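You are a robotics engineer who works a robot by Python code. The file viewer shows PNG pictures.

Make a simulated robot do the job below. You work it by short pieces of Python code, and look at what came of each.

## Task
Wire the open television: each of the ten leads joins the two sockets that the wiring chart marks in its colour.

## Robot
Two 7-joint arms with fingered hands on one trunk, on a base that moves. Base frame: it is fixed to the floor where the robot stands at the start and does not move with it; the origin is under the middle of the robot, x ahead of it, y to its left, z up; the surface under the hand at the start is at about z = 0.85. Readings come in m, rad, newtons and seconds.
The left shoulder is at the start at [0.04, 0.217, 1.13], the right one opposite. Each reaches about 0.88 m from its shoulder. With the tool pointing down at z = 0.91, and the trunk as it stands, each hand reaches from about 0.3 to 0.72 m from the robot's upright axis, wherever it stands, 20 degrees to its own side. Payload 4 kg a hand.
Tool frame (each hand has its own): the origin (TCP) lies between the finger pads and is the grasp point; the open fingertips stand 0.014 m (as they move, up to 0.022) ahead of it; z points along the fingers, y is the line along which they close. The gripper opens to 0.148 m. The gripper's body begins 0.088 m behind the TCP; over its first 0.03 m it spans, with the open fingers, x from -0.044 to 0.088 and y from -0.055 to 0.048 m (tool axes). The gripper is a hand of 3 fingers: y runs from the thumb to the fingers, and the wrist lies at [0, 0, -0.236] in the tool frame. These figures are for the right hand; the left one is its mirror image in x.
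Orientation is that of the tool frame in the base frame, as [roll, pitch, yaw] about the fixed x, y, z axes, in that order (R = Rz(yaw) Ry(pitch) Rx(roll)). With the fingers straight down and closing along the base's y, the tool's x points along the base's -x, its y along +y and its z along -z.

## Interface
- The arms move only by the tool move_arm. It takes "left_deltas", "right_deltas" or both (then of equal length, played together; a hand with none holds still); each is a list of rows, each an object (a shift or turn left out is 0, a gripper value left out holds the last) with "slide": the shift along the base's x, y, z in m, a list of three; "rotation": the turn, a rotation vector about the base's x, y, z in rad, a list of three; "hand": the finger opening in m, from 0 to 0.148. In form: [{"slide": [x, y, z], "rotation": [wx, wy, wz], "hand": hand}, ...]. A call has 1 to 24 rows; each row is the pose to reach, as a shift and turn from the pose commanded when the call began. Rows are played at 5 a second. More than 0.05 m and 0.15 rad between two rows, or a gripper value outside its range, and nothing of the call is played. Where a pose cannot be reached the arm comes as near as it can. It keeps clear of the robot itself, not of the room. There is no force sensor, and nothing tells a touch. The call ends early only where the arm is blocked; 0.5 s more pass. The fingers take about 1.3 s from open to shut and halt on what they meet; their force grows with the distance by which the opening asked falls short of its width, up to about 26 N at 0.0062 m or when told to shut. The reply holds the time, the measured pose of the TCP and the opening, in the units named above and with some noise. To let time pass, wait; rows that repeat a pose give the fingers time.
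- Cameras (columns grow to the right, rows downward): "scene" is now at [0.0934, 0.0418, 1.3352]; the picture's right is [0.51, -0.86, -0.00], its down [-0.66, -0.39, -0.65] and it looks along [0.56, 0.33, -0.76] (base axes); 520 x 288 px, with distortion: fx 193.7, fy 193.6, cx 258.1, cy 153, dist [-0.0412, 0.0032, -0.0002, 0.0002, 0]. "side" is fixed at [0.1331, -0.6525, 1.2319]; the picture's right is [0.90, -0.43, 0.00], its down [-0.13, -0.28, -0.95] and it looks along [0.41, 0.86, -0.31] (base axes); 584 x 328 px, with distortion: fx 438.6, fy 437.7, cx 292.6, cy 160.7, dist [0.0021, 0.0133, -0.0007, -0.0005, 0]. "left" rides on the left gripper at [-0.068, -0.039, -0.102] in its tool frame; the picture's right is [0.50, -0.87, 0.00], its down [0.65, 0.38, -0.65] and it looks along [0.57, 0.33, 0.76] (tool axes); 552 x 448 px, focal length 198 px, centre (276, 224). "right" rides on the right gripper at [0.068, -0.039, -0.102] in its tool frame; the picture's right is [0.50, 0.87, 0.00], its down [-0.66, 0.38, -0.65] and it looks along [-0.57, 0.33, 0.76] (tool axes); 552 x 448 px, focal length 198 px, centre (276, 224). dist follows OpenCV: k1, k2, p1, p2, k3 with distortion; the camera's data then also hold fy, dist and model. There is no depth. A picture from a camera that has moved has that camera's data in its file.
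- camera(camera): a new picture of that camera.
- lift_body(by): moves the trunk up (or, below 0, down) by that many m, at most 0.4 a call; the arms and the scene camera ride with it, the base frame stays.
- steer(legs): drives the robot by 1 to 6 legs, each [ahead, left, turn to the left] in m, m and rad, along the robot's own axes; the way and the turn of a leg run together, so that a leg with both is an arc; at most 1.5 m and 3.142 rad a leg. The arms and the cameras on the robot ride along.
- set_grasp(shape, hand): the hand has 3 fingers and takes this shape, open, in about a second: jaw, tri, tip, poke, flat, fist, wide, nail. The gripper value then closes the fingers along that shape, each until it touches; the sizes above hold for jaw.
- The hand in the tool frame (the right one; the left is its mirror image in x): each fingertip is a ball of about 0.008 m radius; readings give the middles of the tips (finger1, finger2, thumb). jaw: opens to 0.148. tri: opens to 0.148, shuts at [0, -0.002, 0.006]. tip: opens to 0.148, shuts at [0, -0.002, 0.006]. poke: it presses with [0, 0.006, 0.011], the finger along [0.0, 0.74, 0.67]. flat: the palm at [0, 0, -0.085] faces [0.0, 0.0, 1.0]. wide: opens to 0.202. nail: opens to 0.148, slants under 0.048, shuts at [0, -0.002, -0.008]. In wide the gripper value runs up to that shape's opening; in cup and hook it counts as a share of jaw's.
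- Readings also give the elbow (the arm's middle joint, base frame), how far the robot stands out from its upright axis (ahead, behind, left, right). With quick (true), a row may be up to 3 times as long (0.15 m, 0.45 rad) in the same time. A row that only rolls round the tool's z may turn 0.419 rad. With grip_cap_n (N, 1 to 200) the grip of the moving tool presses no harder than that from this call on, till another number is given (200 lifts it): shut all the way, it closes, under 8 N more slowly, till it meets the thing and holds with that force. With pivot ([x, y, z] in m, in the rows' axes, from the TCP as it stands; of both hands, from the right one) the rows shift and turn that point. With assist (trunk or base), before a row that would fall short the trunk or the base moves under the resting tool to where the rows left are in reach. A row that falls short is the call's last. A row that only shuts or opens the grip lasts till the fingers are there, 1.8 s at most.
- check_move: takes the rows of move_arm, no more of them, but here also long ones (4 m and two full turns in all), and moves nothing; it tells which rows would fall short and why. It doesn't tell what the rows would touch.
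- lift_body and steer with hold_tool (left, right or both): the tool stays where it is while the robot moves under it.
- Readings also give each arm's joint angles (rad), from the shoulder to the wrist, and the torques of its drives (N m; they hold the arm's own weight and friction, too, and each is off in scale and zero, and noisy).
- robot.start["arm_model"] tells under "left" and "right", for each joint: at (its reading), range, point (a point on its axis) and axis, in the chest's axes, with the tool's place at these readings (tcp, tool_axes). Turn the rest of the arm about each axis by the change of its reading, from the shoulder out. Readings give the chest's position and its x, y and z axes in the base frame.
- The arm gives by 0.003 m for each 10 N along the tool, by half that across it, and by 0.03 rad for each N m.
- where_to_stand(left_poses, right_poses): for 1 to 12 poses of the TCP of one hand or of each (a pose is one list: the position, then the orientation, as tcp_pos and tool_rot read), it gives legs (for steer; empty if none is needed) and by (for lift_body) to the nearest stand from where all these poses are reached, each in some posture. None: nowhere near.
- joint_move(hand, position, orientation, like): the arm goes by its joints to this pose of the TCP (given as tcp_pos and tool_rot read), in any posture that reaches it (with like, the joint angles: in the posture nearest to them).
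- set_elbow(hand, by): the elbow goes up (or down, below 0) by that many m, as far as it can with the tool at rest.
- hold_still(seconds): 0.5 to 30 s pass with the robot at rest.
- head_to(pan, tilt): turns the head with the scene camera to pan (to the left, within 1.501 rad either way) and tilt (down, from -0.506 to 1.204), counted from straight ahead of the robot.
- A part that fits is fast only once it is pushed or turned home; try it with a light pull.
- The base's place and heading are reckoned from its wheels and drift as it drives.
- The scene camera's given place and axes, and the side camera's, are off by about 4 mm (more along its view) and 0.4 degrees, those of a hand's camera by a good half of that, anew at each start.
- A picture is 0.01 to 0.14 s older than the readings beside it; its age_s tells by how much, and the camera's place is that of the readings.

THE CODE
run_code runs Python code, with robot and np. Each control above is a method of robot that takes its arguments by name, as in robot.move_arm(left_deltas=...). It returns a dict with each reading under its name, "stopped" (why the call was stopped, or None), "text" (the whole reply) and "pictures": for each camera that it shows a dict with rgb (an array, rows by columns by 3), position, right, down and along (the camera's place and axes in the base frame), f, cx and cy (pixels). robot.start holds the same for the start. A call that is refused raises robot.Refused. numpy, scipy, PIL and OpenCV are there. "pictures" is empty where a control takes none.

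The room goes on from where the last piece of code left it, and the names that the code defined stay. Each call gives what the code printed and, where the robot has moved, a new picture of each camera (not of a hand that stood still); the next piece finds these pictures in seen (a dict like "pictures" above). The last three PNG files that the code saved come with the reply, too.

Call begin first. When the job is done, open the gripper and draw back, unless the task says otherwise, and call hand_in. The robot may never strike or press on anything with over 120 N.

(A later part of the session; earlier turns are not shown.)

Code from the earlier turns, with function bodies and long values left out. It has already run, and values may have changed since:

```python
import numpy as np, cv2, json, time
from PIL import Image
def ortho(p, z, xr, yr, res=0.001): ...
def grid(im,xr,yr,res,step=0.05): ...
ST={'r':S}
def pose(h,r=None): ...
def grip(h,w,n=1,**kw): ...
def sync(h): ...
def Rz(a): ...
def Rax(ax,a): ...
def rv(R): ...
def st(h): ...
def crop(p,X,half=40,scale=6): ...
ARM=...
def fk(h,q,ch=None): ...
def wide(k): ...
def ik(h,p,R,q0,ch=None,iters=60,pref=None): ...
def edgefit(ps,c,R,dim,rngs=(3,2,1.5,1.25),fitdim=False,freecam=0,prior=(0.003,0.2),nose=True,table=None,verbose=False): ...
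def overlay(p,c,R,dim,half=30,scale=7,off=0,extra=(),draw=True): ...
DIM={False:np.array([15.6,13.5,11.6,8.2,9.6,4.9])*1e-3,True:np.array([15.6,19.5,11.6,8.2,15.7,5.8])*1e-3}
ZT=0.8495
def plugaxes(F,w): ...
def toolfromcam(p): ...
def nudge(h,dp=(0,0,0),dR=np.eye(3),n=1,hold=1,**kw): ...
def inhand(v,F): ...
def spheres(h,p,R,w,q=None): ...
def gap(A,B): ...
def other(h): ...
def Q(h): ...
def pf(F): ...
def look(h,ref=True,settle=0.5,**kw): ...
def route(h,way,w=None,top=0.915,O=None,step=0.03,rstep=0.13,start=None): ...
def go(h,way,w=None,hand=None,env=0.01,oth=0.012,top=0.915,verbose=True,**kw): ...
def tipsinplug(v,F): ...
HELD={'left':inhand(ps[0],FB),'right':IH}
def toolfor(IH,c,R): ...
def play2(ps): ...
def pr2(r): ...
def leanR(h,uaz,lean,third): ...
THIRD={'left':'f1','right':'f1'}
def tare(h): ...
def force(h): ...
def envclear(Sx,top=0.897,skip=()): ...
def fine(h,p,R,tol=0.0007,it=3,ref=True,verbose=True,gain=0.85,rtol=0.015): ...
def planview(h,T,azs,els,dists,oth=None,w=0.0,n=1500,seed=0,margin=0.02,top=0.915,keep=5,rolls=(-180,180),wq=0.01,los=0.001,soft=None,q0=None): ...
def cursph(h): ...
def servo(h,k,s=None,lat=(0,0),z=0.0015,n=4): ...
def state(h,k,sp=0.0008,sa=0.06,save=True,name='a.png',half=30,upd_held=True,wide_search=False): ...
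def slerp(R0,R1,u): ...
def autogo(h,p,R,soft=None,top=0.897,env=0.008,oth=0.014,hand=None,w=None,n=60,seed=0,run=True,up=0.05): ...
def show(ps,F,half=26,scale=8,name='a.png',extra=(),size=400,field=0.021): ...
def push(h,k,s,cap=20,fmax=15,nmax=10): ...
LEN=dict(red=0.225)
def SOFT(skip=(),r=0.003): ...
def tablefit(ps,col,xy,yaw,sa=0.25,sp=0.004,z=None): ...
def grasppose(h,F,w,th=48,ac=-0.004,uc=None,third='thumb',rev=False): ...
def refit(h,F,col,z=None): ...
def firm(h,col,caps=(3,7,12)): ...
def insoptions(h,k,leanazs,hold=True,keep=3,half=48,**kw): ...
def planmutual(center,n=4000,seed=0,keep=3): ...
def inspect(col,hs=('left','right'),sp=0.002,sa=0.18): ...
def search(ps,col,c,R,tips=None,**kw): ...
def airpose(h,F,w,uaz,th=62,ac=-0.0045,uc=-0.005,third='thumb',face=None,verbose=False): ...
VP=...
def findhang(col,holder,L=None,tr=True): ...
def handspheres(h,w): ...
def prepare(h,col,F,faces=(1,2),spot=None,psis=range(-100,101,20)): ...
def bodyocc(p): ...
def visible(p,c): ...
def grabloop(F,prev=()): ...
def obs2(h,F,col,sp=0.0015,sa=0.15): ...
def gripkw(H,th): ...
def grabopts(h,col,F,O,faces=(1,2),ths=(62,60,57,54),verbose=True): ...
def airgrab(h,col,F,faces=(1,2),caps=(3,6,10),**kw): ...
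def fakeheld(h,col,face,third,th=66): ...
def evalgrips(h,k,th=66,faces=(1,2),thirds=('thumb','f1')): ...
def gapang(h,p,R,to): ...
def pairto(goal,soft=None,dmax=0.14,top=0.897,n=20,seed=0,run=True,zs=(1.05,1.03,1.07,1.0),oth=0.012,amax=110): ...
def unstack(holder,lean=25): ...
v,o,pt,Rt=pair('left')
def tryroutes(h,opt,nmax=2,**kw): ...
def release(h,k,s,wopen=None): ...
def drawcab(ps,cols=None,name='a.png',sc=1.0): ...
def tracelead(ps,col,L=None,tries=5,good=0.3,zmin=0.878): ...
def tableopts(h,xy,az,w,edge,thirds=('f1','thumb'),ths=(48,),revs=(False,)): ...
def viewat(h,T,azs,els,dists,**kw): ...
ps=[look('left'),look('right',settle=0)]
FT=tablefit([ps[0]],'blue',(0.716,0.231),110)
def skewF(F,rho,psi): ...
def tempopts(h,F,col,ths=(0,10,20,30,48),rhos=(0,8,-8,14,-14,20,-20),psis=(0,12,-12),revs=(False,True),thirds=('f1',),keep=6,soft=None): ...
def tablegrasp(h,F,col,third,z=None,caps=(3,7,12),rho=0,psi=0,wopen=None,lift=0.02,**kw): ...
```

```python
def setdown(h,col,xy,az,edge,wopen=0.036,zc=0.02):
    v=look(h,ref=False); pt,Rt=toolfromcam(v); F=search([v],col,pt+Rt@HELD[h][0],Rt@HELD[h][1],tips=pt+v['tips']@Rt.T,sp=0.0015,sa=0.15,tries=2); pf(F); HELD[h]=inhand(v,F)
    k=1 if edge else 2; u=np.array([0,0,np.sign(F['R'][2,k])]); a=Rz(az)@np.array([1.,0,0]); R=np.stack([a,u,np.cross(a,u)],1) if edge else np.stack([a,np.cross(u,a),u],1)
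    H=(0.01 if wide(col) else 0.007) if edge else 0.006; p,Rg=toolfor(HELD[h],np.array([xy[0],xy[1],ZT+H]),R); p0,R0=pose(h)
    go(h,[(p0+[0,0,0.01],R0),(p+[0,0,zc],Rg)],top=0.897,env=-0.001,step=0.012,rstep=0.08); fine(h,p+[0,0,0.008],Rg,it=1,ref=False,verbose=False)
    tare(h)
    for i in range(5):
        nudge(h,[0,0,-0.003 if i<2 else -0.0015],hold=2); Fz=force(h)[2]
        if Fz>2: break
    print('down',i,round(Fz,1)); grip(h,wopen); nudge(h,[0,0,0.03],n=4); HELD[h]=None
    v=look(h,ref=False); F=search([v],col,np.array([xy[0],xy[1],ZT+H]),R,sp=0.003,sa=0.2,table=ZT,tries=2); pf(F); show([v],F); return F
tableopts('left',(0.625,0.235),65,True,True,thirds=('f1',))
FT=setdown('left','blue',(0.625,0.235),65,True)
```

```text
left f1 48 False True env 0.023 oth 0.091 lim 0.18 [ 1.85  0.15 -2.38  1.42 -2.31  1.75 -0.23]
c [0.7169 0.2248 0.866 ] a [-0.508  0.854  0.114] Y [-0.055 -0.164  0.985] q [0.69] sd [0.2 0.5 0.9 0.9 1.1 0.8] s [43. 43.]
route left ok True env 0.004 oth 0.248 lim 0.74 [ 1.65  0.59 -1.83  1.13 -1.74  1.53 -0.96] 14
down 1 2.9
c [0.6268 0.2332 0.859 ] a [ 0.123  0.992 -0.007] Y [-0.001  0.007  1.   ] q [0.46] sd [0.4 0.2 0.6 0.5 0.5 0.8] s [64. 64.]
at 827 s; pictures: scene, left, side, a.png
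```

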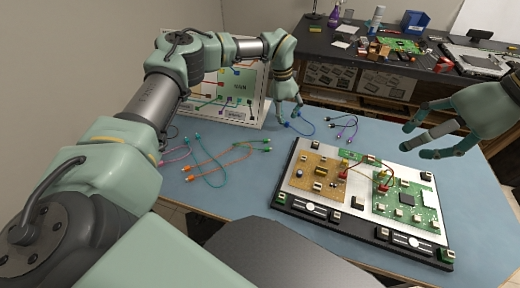

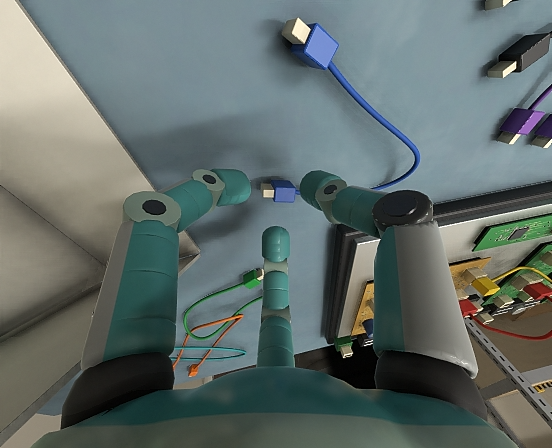

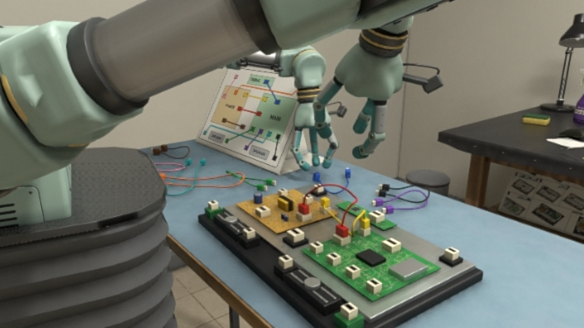

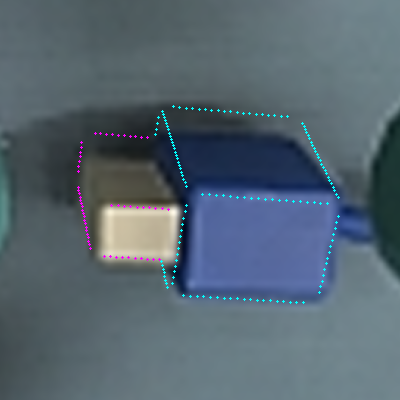

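```python
v1=look('left',ref=False)
pg,Rg=grasppose('left',FT,True,th=48,third='f1'); print(route('left',[(pg+[0,0,0.04],Rg)],0.04,top=0.897)['q'])
autogo('left',pg+[0,0,0.035],Rg,hand=0.044,env=0.003); v2=look('left',ref=False)
F=search([v1,v2],'blue',FT['c'],FT['R'],sp=0.002,sa=0.25,tries=3,ef=dict(freecam=0.0008)); pf(F); show([v1,v2],F)
```

```text
[ 1.7793  0.0505 -2.3578  1.0795 -2.2212  1.966  -0.357 ]
autogo left try 0 env 0.011 oth 0.089 [ 1.77  0.05 -2.36  1.07 -2.22  1.96 -0.35] 9
c [0.6262 0.2334 0.8593] a [ 0.074  0.997 -0.023] Y [0.168 0.011 0.986] q [0.65 0.7 ] sd [0.6 0.6 0.8 0.6 0.4 0.5] s [218. 218. 217.]
at 831 s; pictures: scene, left, side, a.png
```

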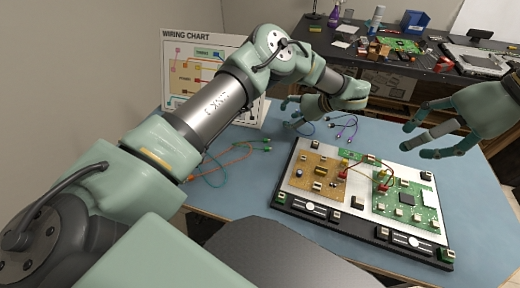

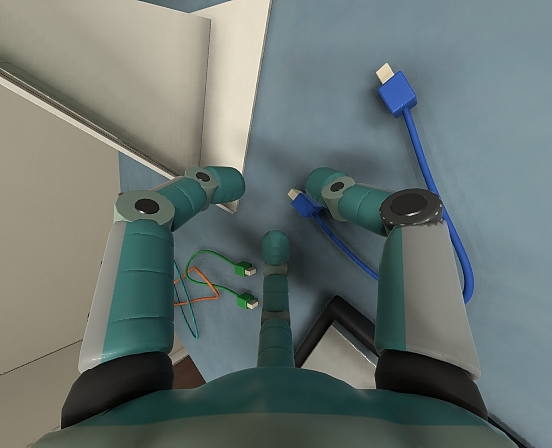

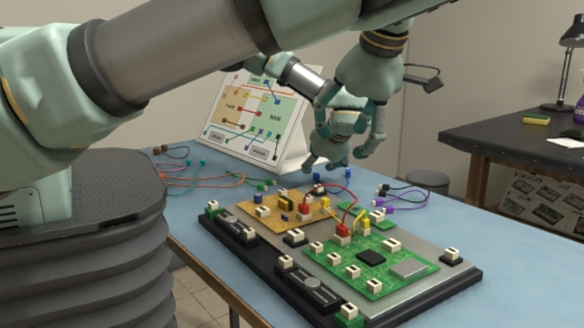

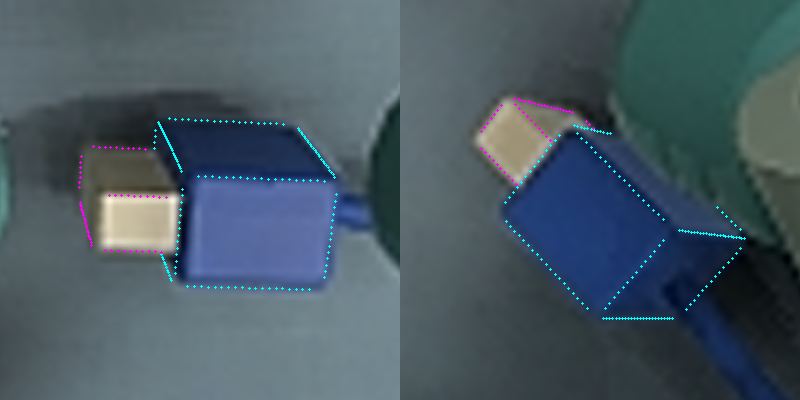

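```python
def refit(h,F,col,z=None):
    v=look(h,ref=False); zt=z or ZT
    if F.get('free'):
        F2=search([v],col,F['c'],F['R'],sp=0.002,sa=0.06,tries=2); d=F2['c']-v['position']; F2['c']=v['position']+d*(F['c'][2]-v['position'][2])/d[2]; F2['R']=slerp(F['R'],F2['R'],0.5); F2['free']=True
    else:
        F2=edgefit([v],F['c'],F['R'],DIM[wide(col)],rngs=(4,3,2,1.5,1.25),table=(zt,0.0004))
        if F2['q'][0]<0.65: F2=search([v],col,F['c'],F['R'],sp=0.002,sa=0.1,table=zt,tries=1)
    print('   refit',np.round((F2['c']-F['c'])*1000,1),np.round(F2['q'],2),F2['n']); return F2,v
F['free']=True
F=tablegrasp('left',F,'blue','f1',th=50,uc=0.0015,ac=-0.004,wopen=0.034,caps=(3,7,12))
```

```text
autogo left try 0 env 0.014 oth 0.095 [ 1.7  -0.06 -2.43  0.76 -2.16  2.1  -0.71] 2
   refit [0.3 1.5 0. ] [0.83] [207]
  fine [[1.1, 1.0, -7.1], [-0.7, 0.1, -0.9], [0.1, 0.1, 0.6]] [ 0.3 -0.1 -0.1]
   refit [-2.4  0.2  0. ] [0.89] [205]
   err [-4.4  0.8 -4.5] [-0.6 -6.3  0.2]
Traceback (most recent call last):
  File "code132", line 11, in <module>
    F=tablegrasp('left',F,'blue','f1',th=50,uc=0.0015,ac=-0.004,wopen=0.034,caps=(3,7,12))
  File "code129", line 8, in tablegrasp
    if np.linalg.norm(e)>0.005 or F['q'][0]<0.5: show([v],F); raise RuntimeError('grasp off')
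                                                              ^^^^^^^^^^^^^^^^^^^^^^^^^^^^^^^
RuntimeError: grasp off
at 839 s; pictures: scene, left, side, a.png
```

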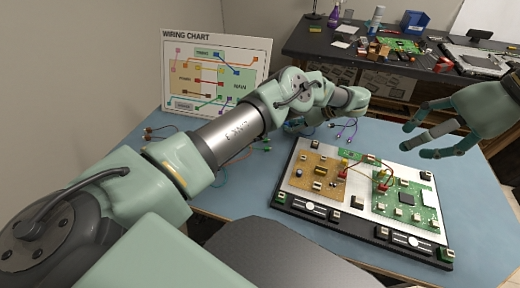

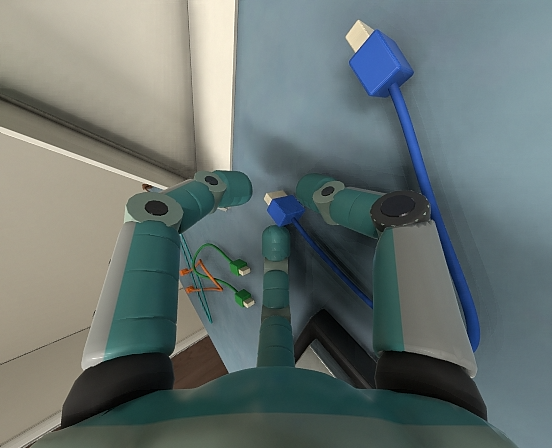

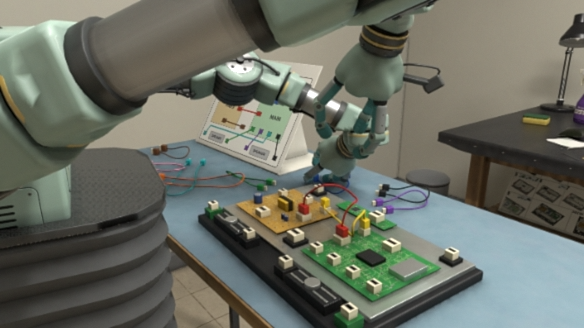

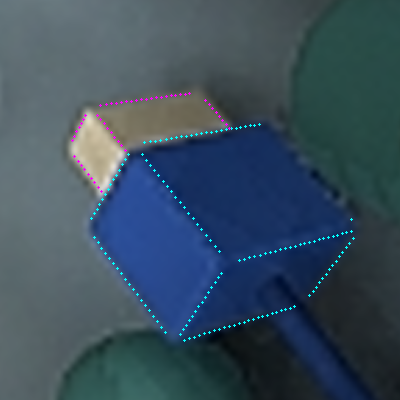

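```python
v=look('left',ref=False); F=search([v],'blue',F['c']+[-0.002,0.001,0],F['R'],sp=0.002,sa=0.2,tries=2); pf(F)
d=F['c']-v['position']; F['c']=v['position']+d*(0.8595-v['position'][2])/d[2]; F['free']=True
kw=dict(th=50,uc=0.0015,ac=-0.004,third='f1'); pg,Rg=grasppose('left',F,True,**kw)
nudge('left',[0,0,0.002]); v=fine('left',pg+[0,0,0.002],Rg,it=2,ref=False); F,v=refit('left',F,'blue'); pg,Rg=grasppose('left',F,True,**kw); v=fine('left',pg,Rg,it=1,ref=False)
print(tipsinplug(v,F)); im0=overlay(v,F['c'],F['R'],F['dim'],32,5)
firm('left','blue',(3,7,12)); v=look('left',ref=False); HELD['left']=inhand(v,F); nudge('left',[0,0,0.02],n=4); v2=look('left',ref=False); pt,Rt=toolfromcam(v2)
Image.fromarray(np.hstack([im0,crop(v,F['c'],32,5),crop(v2,pt+Rt@HELD['left'][0],32,5)])).save('a.png')
```

```text
c [0.6238 0.2354 0.859 ] a [0.09  0.996 0.01 ] Y [ 0.026 -0.012  1.   ] q [0.9] sd [0.4 0.3 0.4 0.6 0.7 0.7] s [184. 184.]
  fine [[-4.9, 0.6, -4.3], [0.3, 0.2, -0.6], [0.1, 0.9, -0.4]] [-0.2 -0.2 -0.1]
   refit [ 0.1 -0.8  0. ] [0.78] [213]
[[0.1, 0.5, -2.5], [-1.8, 0.4, -1.7]]
Traceback (most recent call last):
  File "code133", line 5, in <module>
    nudge('left',[0,0,0.002]); v=fine('left',pg+[0,0,0.002],Rg,it=2,ref=False); F,v=refit('left',F,'blue'); pg,Rg=grasppose('left',F,True,**kw); v=fine('left',pg,Rg,it=1,ref=False)
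                                                                                                                                                   ~~~~^^^^^^^^^^^^^^^^^^^^^^^^^^^^^
  File "code59", line 22, in fine
    nudge(h,-last); print(log); raise RuntimeError('fine: blocked')
                                ^^^^^^^^^^^^^^^^^^^^^^^^^^^^^^^^^^^
RuntimeError: fine: blocked
at 844 s; pictures: scene, left, side
```

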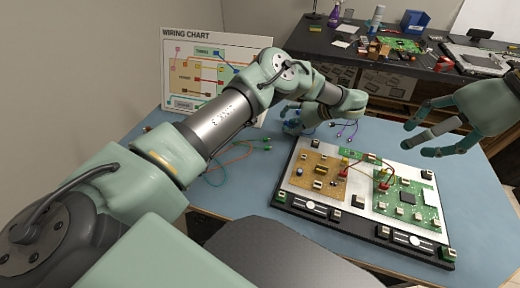

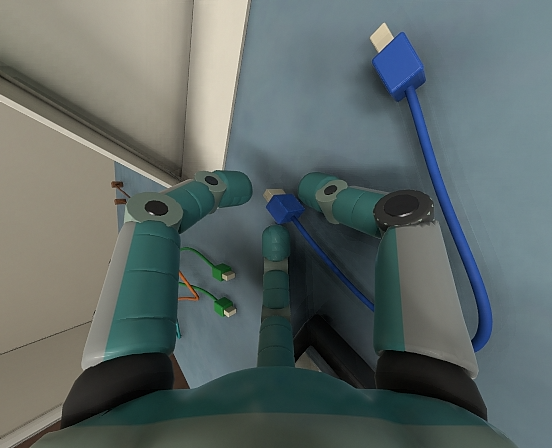

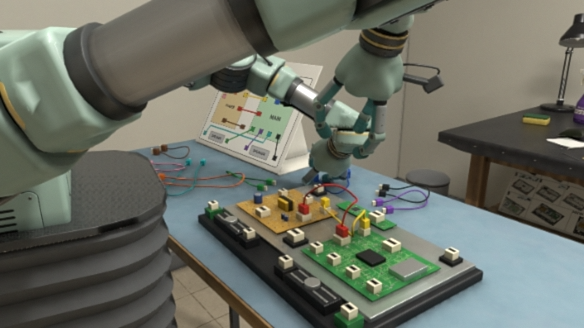

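```python
grip('left',0.027); F,v=refit('left',F,'blue'); kw['uc']=0.002; pg,Rg=grasppose('left',F,True,**kw); v=fine('left',pg,Rg,it=2,ref=False,tol=0.001)
print(tipsinplug(v,F)); im0=overlay(v,F['c'],F['R'],F['dim'],32,5)
firm('left','blue',(3,7,12)); v=look('left',ref=False); HELD['left']=inhand(v,F); nudge('left',[0,0,0.02],n=4); v2=look('left',ref=False); pt,Rt=toolfromcam(v2)
Image.fromarray(np.hstack([im0,crop(v,F['c'],32,5),crop(v2,pt+Rt@HELD['left'][0],32,5)])).save('a.png')
```

```text
refit [-0.4  1.6  0. ] [0.78] [179]
[[1.7, 0.6, 2.0], [2.6, 0.2, -1.0]]
Traceback (most recent call last):
  File "code134", line 2, in <module>
    grip('left',0.027); F,v=refit('left',F,'blue'); kw['uc']=0.002; pg,Rg=grasppose('left',F,True,**kw); v=fine('left',pg,Rg,it=2,ref=False,tol=0.001)
                                                                                                           ~~~~^^^^^^^^^^^^^^^^^^^^^^^^^^^^^^^^^^^^^^^
  File "code59", line 22, in fine
    nudge(h,-last); print(log); raise RuntimeError('fine: blocked')
                                ^^^^^^^^^^^^^^^^^^^^^^^^^^^^^^^^^^^
RuntimeError: fine: blocked
at 848 s; pictures: scene, left, side
```

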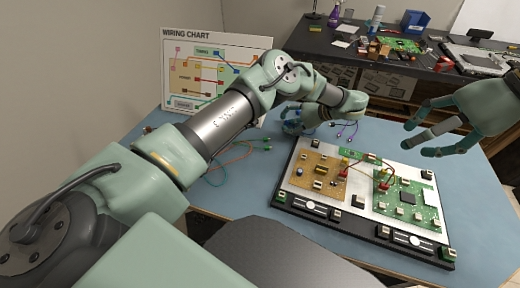

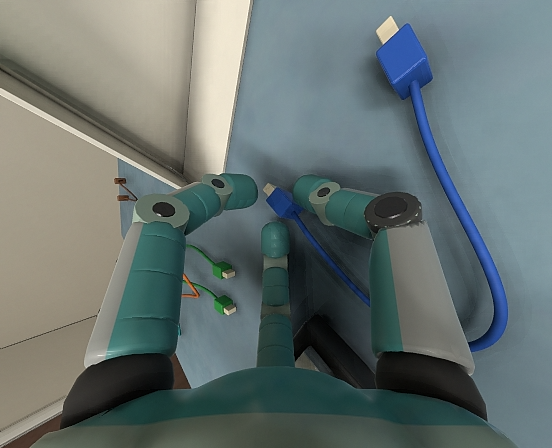

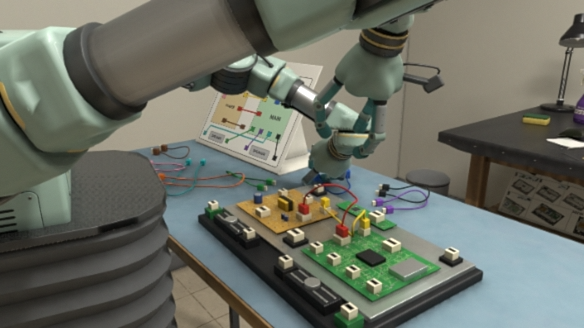

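```python
st('left'); print(ARM['left']['lo'],ARM['left']['hi']); Sx=cursph('left'); e=envclear(Sx); o=np.argsort(e)[:6]; print(np.round(np.c_[Sx[o],e[o]],4))
for i in range(3):
    v=look('left',ref=False); F1=search([v],'blue',F['c'],F['R'],sp=0.002,sa=0.2,tries=1); pf(F1)
d=F1['c']-v['position']; F1['c']=v['position']+d*(0.8595-v['position'][2])/d[2]; print(tipsinplug(v,F1)); show([v],F1)
```

```text
left tcp [0.6205 0.2319 0.8715] z [ 0.0429  0.7713 -0.635 ] y [-0.8349  0.3768  0.4013] w 0.027 q [1.649, 0.019, -2.295, 0.934, -2.382, 2.087, -0.435] err [-0.95    1.1889  2.9991]
[-1.1519 -0.4014 -2.5656  0.0349 -2.8623 -2.8623 -3.002 ] [2.9671 2.5656 2.5656 2.5133 2.8623 2.8623 3.002 ]
[[ 0.5772  0.1747  0.892   0.012  -0.0078]
 [ 0.5795  0.1632  0.9034  0.012  -0.0049]
 [ 0.638   0.2282  0.859   0.007   0.002 ]
 [ 0.6417  0.2221  0.8606  0.0082  0.0024]
 [ 0.6015  0.2311  0.8596  0.007   0.0026]
 [ 0.5749  0.1862  0.8806  0.012   0.0031]]
c [0.6249 0.2359 0.8607] a [0.018 1.    0.024] Y [ 0.287 -0.028  0.958] q [0.77] sd [0.4 0.5 0.6 0.7 0.9 0.6] s [131.]
c [0.6252 0.2362 0.8602] a [0.014 1.    0.023] Y [ 0.277 -0.026  0.961] q [0.73] sd [0.4 0.5 0.6 0.8 0.8 0.6] s [134.]
c [0.6251 0.2363 0.8602] a [0.018 1.    0.023] Y [ 0.275 -0.027  0.961] q [0.76] sd [0.5 0.5 0.6 0.8 0.8 0.6] s [135.]
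[[13.5, 23.0, -8.7], [-5.9, -6.4, -21.2], [-7.7, 3.6, 14.1]]
at 850 s; pictures: scene, side, a.png
```

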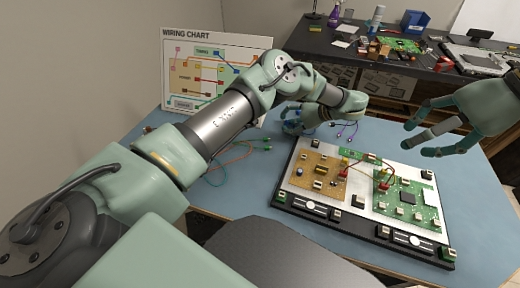

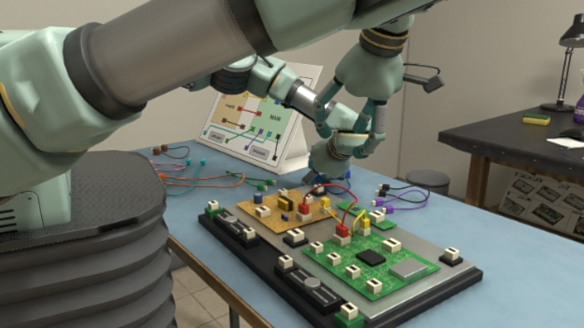

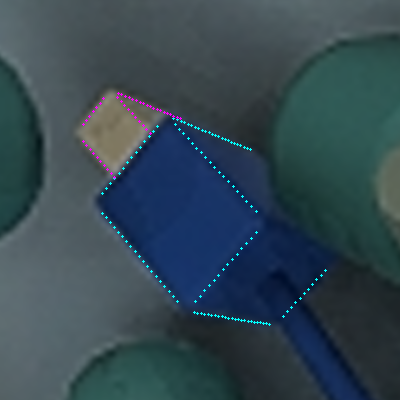

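```python
sync('left'); nudge('left',[0.003,0.0015,0.001],hold=2); v=look('left',ref=False); print(tipsinplug(v,F1)); im0=overlay(v,F1['c'],F1['R'],F1['dim'],32,5)
firm('left','blue',(3,7,12)); nudge('left',[0,0,0.02],n=4); v2=look('left',ref=False); pt,Rt=toolfromcam(v2)
F2=search([v2],'blue',F1['c']+[0,0,0.02],F['R'],tips=pt+v2['tips']@Rt.T,sp=0.002,sa=0.2,tries=3); pf(F2); HELD['left']=inhand(v2,F2); print(tipsinplug(v2,F2),np.degrees(np.arcsin(HELD['left'][1][2,0])))
Image.fromarray(np.hstack([im0,overlay(v2,F2['c'],F2['R'],F2['dim'],32,5)])).save('a.png')
```

```text
[[14.1, 22.6, -5.1], [-5.3, -6.6, -17.9], [-8.1, 4.2, 17.5]]
   cap 3 w 0.0122 r [13.9 15.  12.2] z [5.3 5.9 6.2]
   cap 7 w 0.0135 r [13.8 13.2 13.5] z [4.5 6.5 4.5]
   cap 12 w 0.0137 r [13.8 14.6 13.5] z [4.5 5.4 4.5]
c [0.6244 0.2371 0.878 ] a [ 0.019  0.985 -0.17 ] Y [0.02  0.17  0.985] q [0.65] sd [0.8 0.6 1.2 1.2 1.6 1.8] s [43. 43. 43.]
[[4.5, 17.2, 1.7], [-3.6, 1.4, -10.4], [-4.4, 2.3, 12.5]] 60.33960107111466
at 856 s; pictures: scene, left, side, a.png
```

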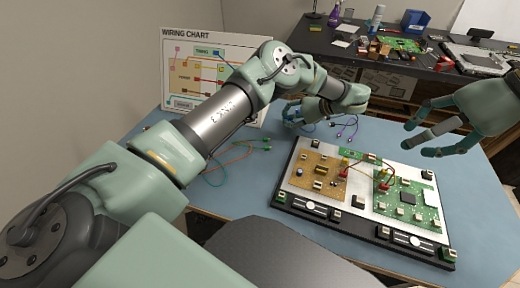

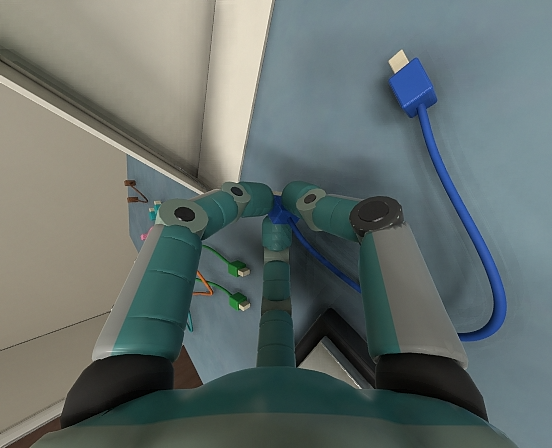

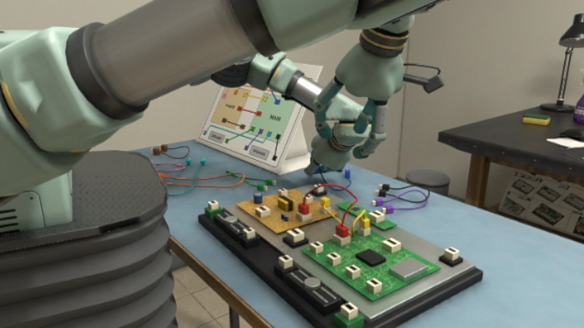

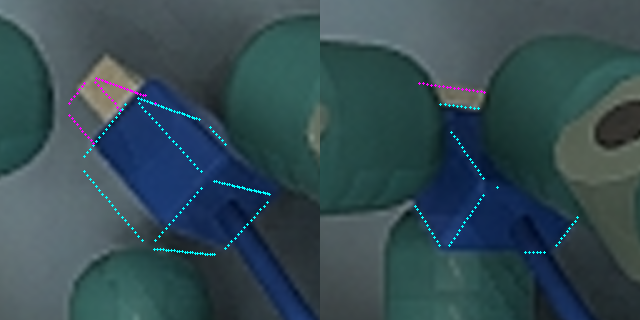

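```python
LEN['blue']=0.22; p,R=pose('left')
go('left',[(np.array([0.635,0.225,0.96]),R),(np.array([0.62,0.215,1.06]),slerp(R,leanR('left',120,10,'f1'),0.5)),(np.array([0.56,0.2,1.13]),leanR('left',110,5,'f1')),(np.array([0.45,0.185,1.159]),leanR('left',90,0,'f1'))],top=0.897,env=0.003,step=0.015,rstep=0.08)
autogo('right',*VP['right'],soft=SOFT(),hand=0.05)
FB,ps=findhang('blue','left')
op=grabopts('right','blue',FB,cursph('left'))
```

```text
route left ok True env 0.014 oth 0.085 lim 0.57 [ 2.19  0.64 -1.64  1.66 -1.87  2.29 -0.28] 28
autogo right try 0 env 0.099 oth 0.082 [ 2.02  0.38 -1.82  1.9  -1.32  1.01  0.49] 7
c [0.4768 0.1281 0.9792] a [ 0.013  0.032 -0.999] Y [0.511 0.859 0.034] q [0.92 0.67] sd [0.4 0.4 0.6 0.6 0.4 0.6] s [186. 187. 187.]
vox 0.74 Z az -31 rel [ 0.027 -0.056 -0.18 ]
cord cost 0.39 len 0.216 [[-0.0, -0.0, 8.0], [-10.0, -4.0, 40.0], [-26.0, -7.0, 80.0], [-35.0, -5.0, 107.0], [-37.0, 2.0, 131.0], [-33.0, 11.0, 160.0], [-29.0, 22.0, 182.0], [-27.0, 36.0, 187.0]]
  opt face 1 -121 thumb th 54 cord 0.003 oth 0.080 env 0.057 soft 0.083 lim 0.55
  opt face 1 -121 f1 th 57 cord 0.007 oth 0.082 env 0.059 soft 0.077 lim 0.48
  opt face 2 -31 thumb th 62 cord 0.016 oth 0.060 env 0.062 soft 0.091 lim 0.26
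  opt face 2 -31 f1 th 62 cord 0.016 oth 0.060 env 0.062 soft 0.106 lim 0.30
at 868 s; pictures: scene, right, left, side, a.png
```

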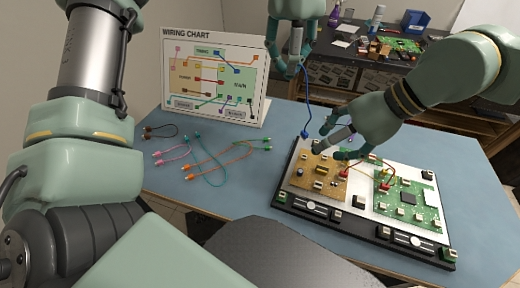

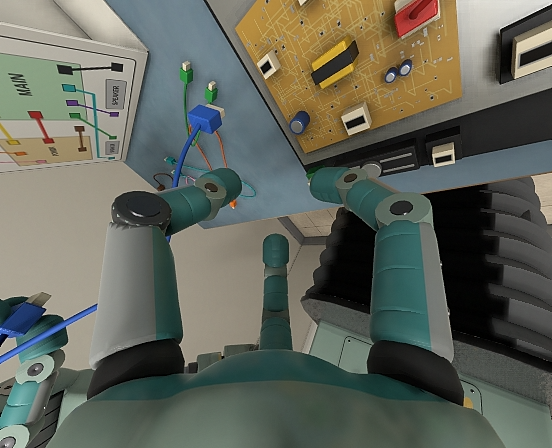

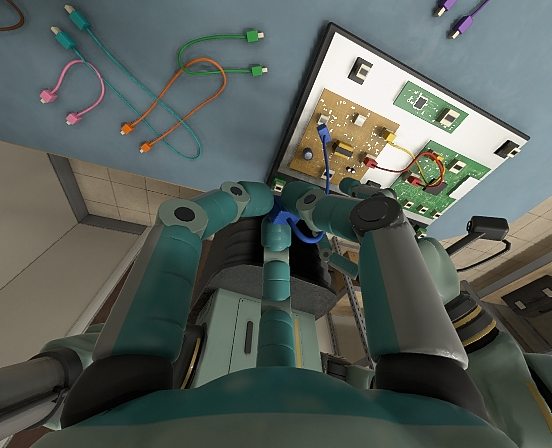

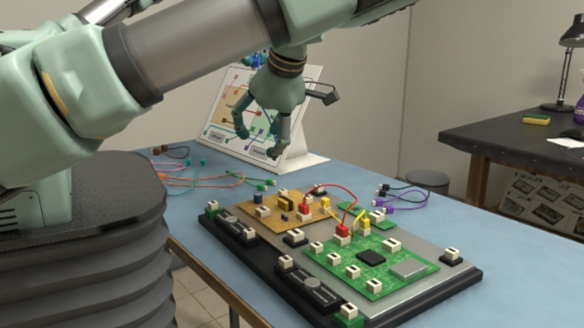

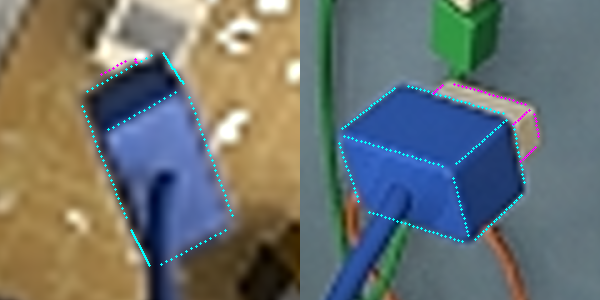

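```python
def grabopts(h,col,F,O,faces=(1,2),ths=(62,60,57,54),verbose=True,thirds=('f1',)):
    w=wide(col); opts=[]; soft=SOFT(); cab=np.c_[F['cab'][:-6],np.full(42,0.002)]
    for face in faces:
      H=([0,0.010 if w else 0.007,0.006])[face]
      for sgn in (1,-1):
        u=F['R'][:,face]*sgn; az=np.degrees(np.arctan2(u[1],u[0]))
        if (u[1] if h=='right' else -u[1])>0.5: continue
        for th3 in thirds:
            for th in ths:
                kw=gripkw(H,th); pg,Rg=airpose(h,F,w,az,third=th3,face=face,**kw); gc=min(gap(spheres(h,pg,Rg,ww),cab) for ww in (0.044,0.018))
                if gc>0.005: break
            if gc<0:
                if verbose: print('  opt face',face,round(az),th3,'cord in the way %.3f'%gc)
                continue
            ud=u*[1,1,0]; ud/=np.linalg.norm(ud); pre=pg+ud*0.06+[0,0,0.015]; a=ARM[h]
            for q7 in (0,2,-2):
                qq=Q(h); qq[6]=q7; q,e=ik(h,pg,Rg,qq,iters=30)
                if e<1e-3: break
            if e>1e-3:
                if verbose: print('  opt face',face,round(az),th3,'no ik')
                continue
            lim=np.minimum(q-a['lo'],a['hi']-q).min(); Sx=spheres(h,pg,Rg,0.045,q); g=gap(Sx,O); e=envclear(Sx).min(); gs=gap(Sx,soft) if soft is not None else 1
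            if verbose: print('  opt face',face,round(az),th3,'th',th,'cord %.3f oth %.3f env %.3f soft %.3f lim %.2f'%(gc,g,e,gs,lim))
            if g>0.012 and e>0.01 and lim>0.1: opts.append((min(lim,0.4)+8*min(g,0.03)+10*min(gs,0.01)+40*min(gc,0.01)-0.03*abs(q[6]-Q(h)[6])+0.07*th,az,th3,pre,pg,Rg,kw,face,gc))
    return opts
F=airgrab('right','blue',FB,faces=(1,),caps=(3,6,12))
```

```text
opt face 1 -121 f1 th 57 cord 0.007 oth 0.082 env 0.059 soft 0.077 lim 0.48
chosen face 1 -121 f1 {'th': 57, 'ac': -0.005, 'uc': 0.0005}
autogo right try 0 env 0.069 oth 0.045 [ 2.14  0.3  -2.04  2.12 -1.95  0.72  1.81] 5
   pre 3 [0.62 0.92 0.71] [-3.5  0.2 -0.1]
   views 2 3 q [0.68 0.91 0.58 0.9  0.69] lat 0.2 rot 2 1view depth 3.2 moved [0.1 0.  0.1] err [ 4.1  7.7 -3. ] [-1.2 -0.  -0.1]
   views 2 3 q [0.6  0.87 0.57 0.85 0.71] lat 0.6 rot 1 1view depth 2.9 moved [-0.3  0.2 -0.2] err [-0.6 -0.6  0.7] [-1.   0.7 -0. ]
   cap 3 w 0.0084 r [11.2 14.6 13. ] z [4.6 7.3 6.2]
   cap 6 w 0.0081 r [10.5 13.7 11.2] z [3.9 7.3 5.6]
   cap 12 w 0.0076 r [ 9.1 12.5 11.2] z [3.5 6.7 5.6]
c [0.4725 0.1291 0.9783] a [ 0.161  0.177 -0.971] Y [-0.455 -0.86  -0.232] q [0.52 0.72] sd [0.4 0.5 0.5 1.5 1.3 1.3] s [59. 59.]
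   w 0.0072 tips [[-1.3, 14.3, 0.3], [-3.2, -0.0, 10.5], [-3.4, 0.2, -11.0]] r [ 9.1 12.5 11.2] theta 71
at 881 s; pictures: scene, right, side, a.png
```

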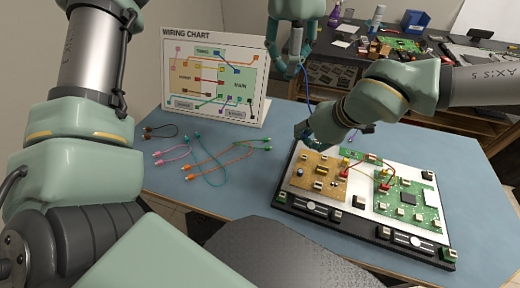

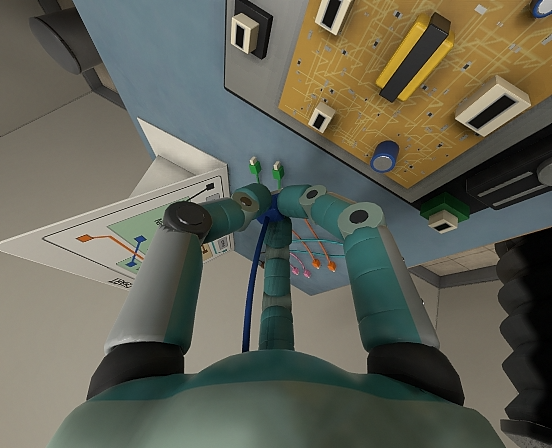

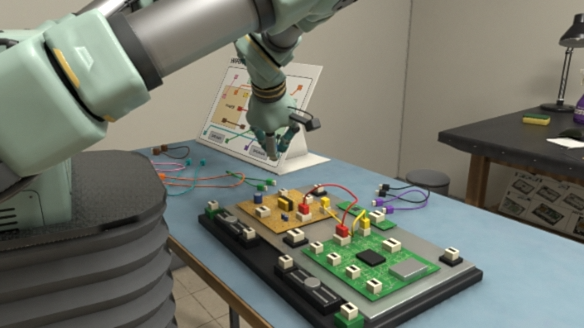

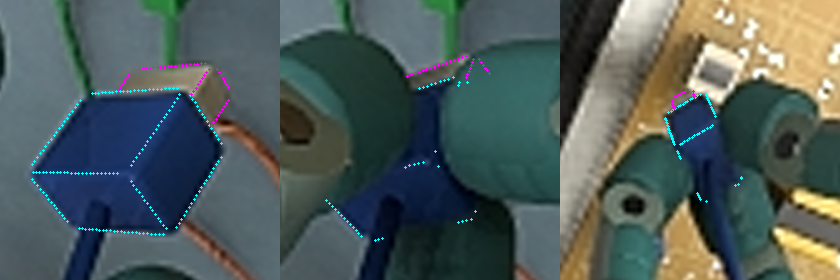

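```python
def maxga(r):
    return max(max(gapang('left',pl,Rl,pr),gapang('right',pr,Rr,pl)) for (pl,Rl),(pr,Rr) in zip(r['ps']['left'],r['ps']['right']))
def mutual(col,center):
    M=planmutual(np.array(center),keep=8); M=[m for m in M if maxga(m[3])<100 and m[3]['dist']<max(0.135,np.linalg.norm(pose('left')[0]-pose('right')[0])+0.003)]
    pr2(M[0][3]); play2(M[0][3]['ps']); inspect(col,sp=0.0012,sa=0.1)
unstack('left'); mutual('blue',[0.49,0.09,1.03])
```

```text
route left ok True env 0.085 oth 0.070 lim 0.93 [ 1.75  0.87 -1.52  1.59 -1.67  1.89 -0.63] 12
127 mutual candidates
route2 True None {'left': np.float64(0.106), 'right': np.float64(0.075)} oth 0.033 dist 0.104 {'left': [1.84, 0.55, -1.6, 1.47, -1.69, 2.01, -0.96], 'right': [2.19, 0.28, -2.05, 2.05, -1.94, 0.82, 1.81]}
left q [0.52 0.68] [160, 85] [89. 89. 89.] tips [[3.6, 16.8, 1.6], [-2.9, 0.6, -10.6], [-3.1, 0.2, 12.3]] theta 68 moved [-0.5 -0.1 -1.4] [-3.1 -1.8 -7.5]
right q [0.74 0.49] [160, 78] [141. 141. 142.] tips [[-0.8, 15.5, -0.6], [-2.9, 0.2, 10.9], [-2.7, 0.7, -11.2]] theta 72 moved [-0.   0.3 -0.1] [-1.4  0.7 -0.8]
at 887 s; pictures: scene, right, left, side, a.png
```

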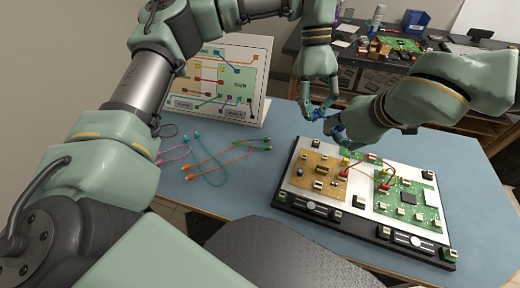

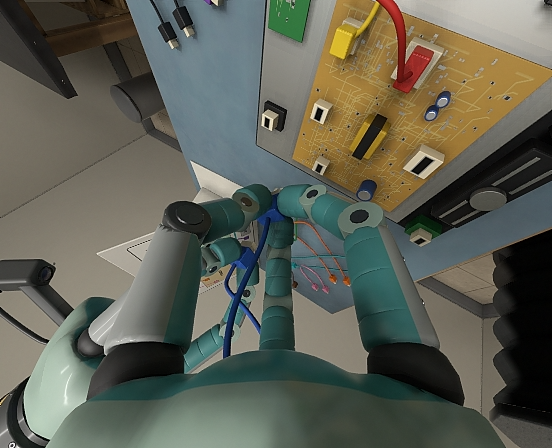

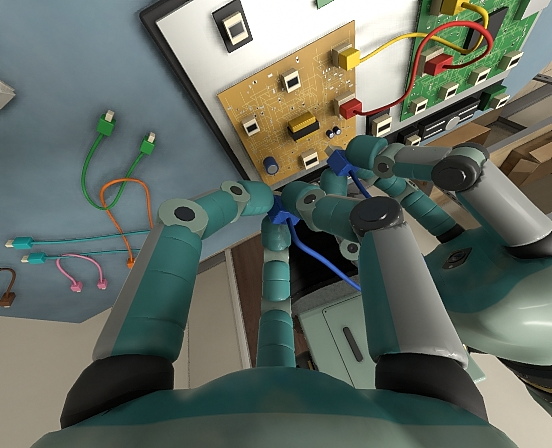

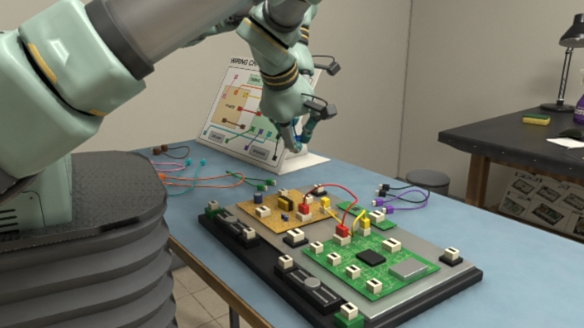

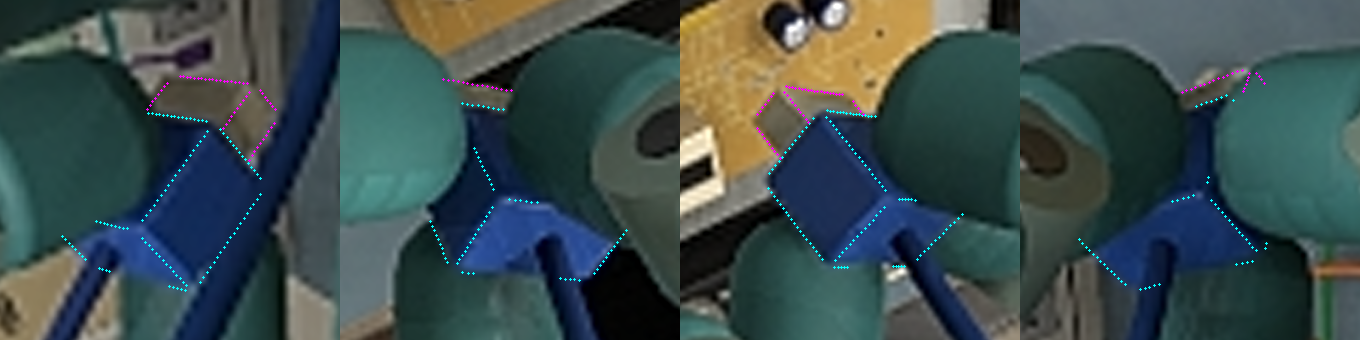

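```python
IO=insoptions('left','blueA',[99],els=(15,38),keep=3,half=55,dmax=0.125)
IO2=insoptions('right','blueB',[-81],els=(15,38),keep=3,half=55,dmax=0.125)
r1,c1=tryroutes('left',IO[99]); r2,c2=tryroutes('right',IO2[-81])
```

```text
lean 99 env 0.0034 lim 0.59 soft 0.005 [ 1.51  0.19 -1.48  1.23 -1.94  1.52  0.13]
     0.155 [ 0.4734 -0.0552  0.9372] [ 2.04  0.6  -2.26  2.34 -2.68  0.8   1.98] {'camaz': -140, 'el': 34, 'dist': 0.188, 'az': -185, 'uaz': -136, 'lean': 42, 'roll': -19, 'uv': [212.0, 50.0], 'pen': 0.0}
     0.157 [ 0.5308 -0.1662  0.9301] [ 1.73  0.71 -1.95  1.32 -1.06  1.48 -1.24] {'camaz': -74, 'el': 32, 'dist': 0.186, 'az': -119, 'uaz': -70, 'lean': 42, 'roll': -16, 'uv': [197.0, 54.0], 'pen': 0.0}
     0.158 [ 0.5194 -0.1535  0.9323] [ 1.82  0.76 -2.02  1.56 -1.09  1.21 -0.92] {'camaz': -82, 'el': 37, 'dist': 0.183, 'az': -128, 'uaz': -80, 'lean': 36, 'roll': -21, 'uv': [199.0, 59.0], 'pen': 0.0}
lean -81 env 0.0078 lim 0.41 soft 0.032 [ 1.9   0.58 -2.16  1.45 -1.27  1.3  -0.37]
     0.165 [ 0.445  -0.1897  0.9389] [ 1.99 -0.17 -2.    1.96 -2.54  1.18  2.35] {'camaz': 147, 'el': 34, 'dist': 0.184, 'az': 195, 'uaz': 145, 'lean': 42, 'roll': 14, 'uv': [335.0, 68.0], 'pen': 0.0}
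     0.167 [ 0.4356 -0.1278  0.9288] [ 1.4   0.27 -1.49  2.11 -2.6   1.37  1.23] {'camaz': 120, 'el': 30, 'dist': 0.192, 'az': 162, 'uaz': 119, 'lean': 42, 'roll': 16, 'uv': [355.0, 72.0], 'pen': 0.004}
     0.167 [ 0.4593 -0.1038  0.9317] [ 1.37  0.38 -1.4   1.97 -2.21  1.19  0.57] {'camaz': 100, 'el': 34, 'dist': 0.186, 'az': 145, 'uaz': 103, 'lean': 42, 'roll': 24, 'uv': [332.0, 75.0], 'pen': 0.004}
route2 True None {'left': np.float64(0.008), 'right': np.float64(0.021)} oth 0.032 dist 0.115 {'left': [1.54, 0.19, -1.48, 1.23, -1.92, 1.53, 0.13], 'right': [1.97, 0.64, -2.17, 2.34, -2.63, 0.87, 1.86]}
soft 0.012 gapang 92 n 19
route2 True None {'left': np.float64(0.022), 'right': np.float64(0.013)} oth 0.014 dist 0.106 {'left': [1.59, -0.07, -1.65, 1.96, -2.84, 1.69, 1.8], 'right': [1.91, 0.59, -2.12, 1.45, -1.3, 1.35, -0.37]}
soft 0.037 gapang 94 n 26
at 887 s; pictures: none, as the robot has not moved
```

```python
pI,RI,V=IO[99]; r,c=tryroutes('left',(pI,RI,V[1:])); play2(r['ps']); print(ST['r']['left_width'],ST['r']['right_width']); tare('left')
s=state('left','blueA',sp=0.0012,sa=0.08,wide_search=True,save=False)
s=servo('left','blueA',s)
```

```text
route2 True None {'left': np.float64(0.008), 'right': np.float64(0.015)} oth 0.032 dist 0.123 {'left': [1.54, 0.19, -1.48, 1.23, -1.92, 1.53, 0.13], 'right': [1.69, 0.72, -1.88, 1.32, -1.13, 1.51, -1.22]}
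soft 0.019 gapang 74 n 21
0.0136 0.0078
tip [ 3.8 -0.9  6.7] tilt [-0.6  0.8] yaw -3.7 q [0.76 0.6 ] [123, 91] ref 2 2 slip [0.7 1.  0.2] [ 0.2  0.4 -3.3] tz 27.3 F [-0.2  0.4  0.6]
tip [-0.9  0.8  1.8] tilt [0.2 0.2] yaw -0.7 q [0.78 0.66] [122, 92] ref 2 2 slip [0.  0.1 0.2] [ 0.4 -0.5 -0. ] tz 22.1 F [-0.4  0.4  0.9]
tip [ 0.4 -0.5  2.3] tilt [-0.3  0. ] yaw -0.8 q [0.77 0.6 ] [124, 90] ref 2 2 slip [-0.  -0.2 -0.2] [-0.2  0.5 -0.1] tz 22.8 F [-0.2  1.7  1.2]
tip [-0.4 -0.3  1.6] tilt [0.5 0.4] yaw -0.7 q [0.8  0.67] [122, 90] ref 2 2 slip [-0.2 -0.   0. ] [ 0.5 -0.8  0.1] tz 22.1 F [-0.3  0.7  0.8]
tip [0.1 0.5 1.1] tilt [0.4 0.6] yaw -0.6 q [0.78 0.69] [122, 89] ref 2 2 slip [-0.1  0.   0. ] [0.1 0.3 0.1] tz 21.6 F [-0.3  0.8  0.9]
[[4.0, 15.9, 0.1], [-2.8, -0.7, -11.1], [-2.8, 0.2, 11.8]]
at 898 s; pictures: scene, right, left, side, b.png
```

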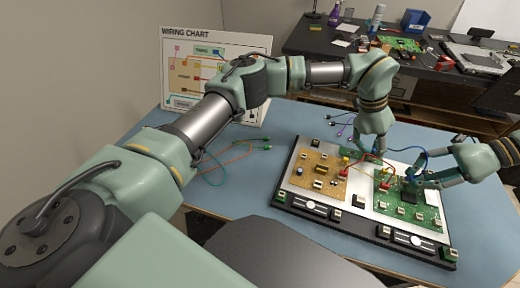

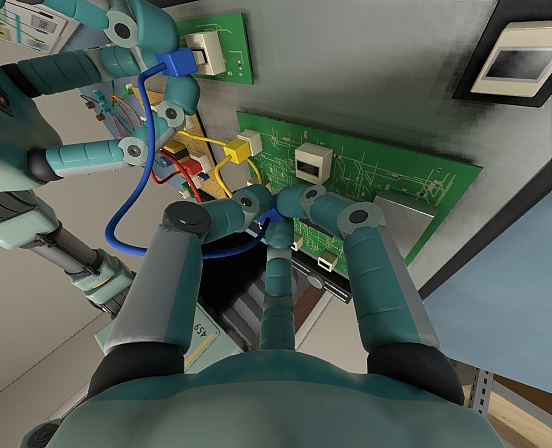

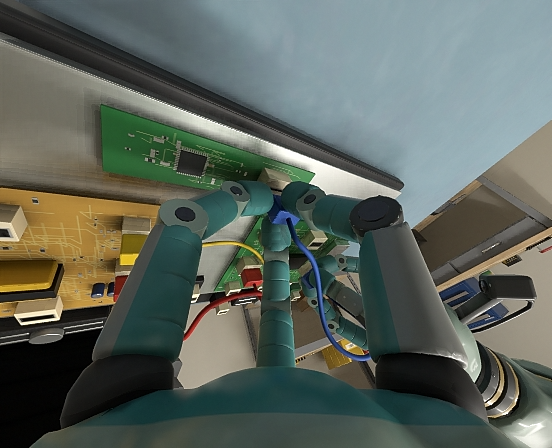

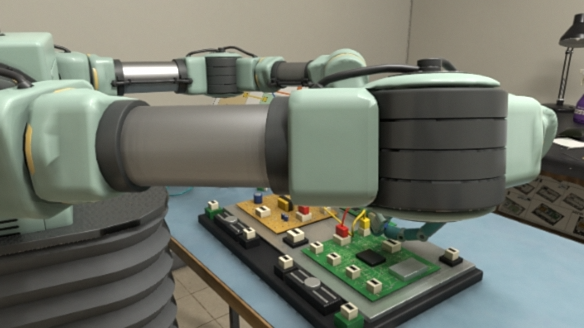

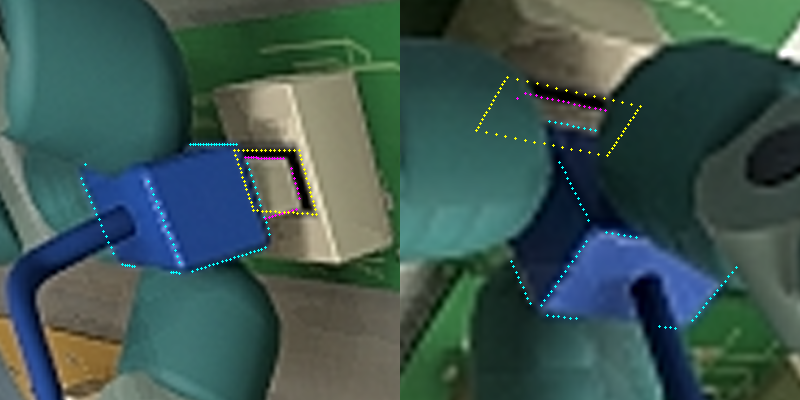

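```python
s=push('left','blueA',s,cap=18,fmax=16)
```

```text
tip [ 0.4  0.5 -0.5] tilt [ 1.7 -0.7] yaw -1.1 q [0.69 0.54] [99, 80] ref 2 3 slip [ 0.3 -0.   0.2] [-1.  -1.5 -0.5] tz 19.8 F [ 1.3 -0.1  1.4]
tip [ 0.7 -0.2 -1.8] tilt [ 0.4 -1.5] yaw 0.1 q [0.88 0.4 ] [99, 73] ref 2 3 slip [0.1 0.1 0.3] [-1.   1.1  1.2] tz 18.1 F [-0.6  1.1  3.4]
tip [ 0.3 -0.5 -3.4] tilt [ 1.  -2.2] yaw 1.4 q [0.8  0.55] [92, 64] ref 2 3 slip [-0.3 -0.4  0.5] [-1.7 -0.8  1.2] tz 16.1 F [0.5 1.  6.3]
tip [ 0.5  0.2 -4.2] tilt [0.  1.7] yaw 2.8 q [0.61 0.82] [101, 76] ref 2 3 slip [0.1 0.5 0.4] [2.3 0.7 1.5] tz 15.1 F [0.1 1.7 8.8]
tip [ 0.6  0.4 -5.9] tilt [-0.2  1.6] yaw 2.0 q [0.65 0.71] [91, 66] ref 2 2 slip [ 0.3 -0.7 -0.1] [ 1.1  0.4 -1. ] tz 13.4 F [ 0.8  0.7 10.5]
tip [ 0.5  0.3 -6.3] tilt [-0.6  0.3] yaw 2.1 q [0.71 0.69] [100, 78] ref 2 2 slip [ 0.3 -0.1  0.4] [-0.4  0.8  0.2] tz 12.5 F [-0.2  1.5 14.8]
tip [ 0.2  0.3 -7.8] tilt [-0.4  1.7] yaw 2.2 q [0.69 0.76] [74, 71] ref 2 2 slip [-0.2 -0.7  0.2] [ 1.5 -0.  -0. ] tz 10.8 F [-0.9  1.8 16.3]
[[2.6, 14.9, 1.1], [-1.1, 0.8, -11.3], [0.6, 0.7, 9.9]]
at 912 s; pictures: scene, left, side, a.png
```

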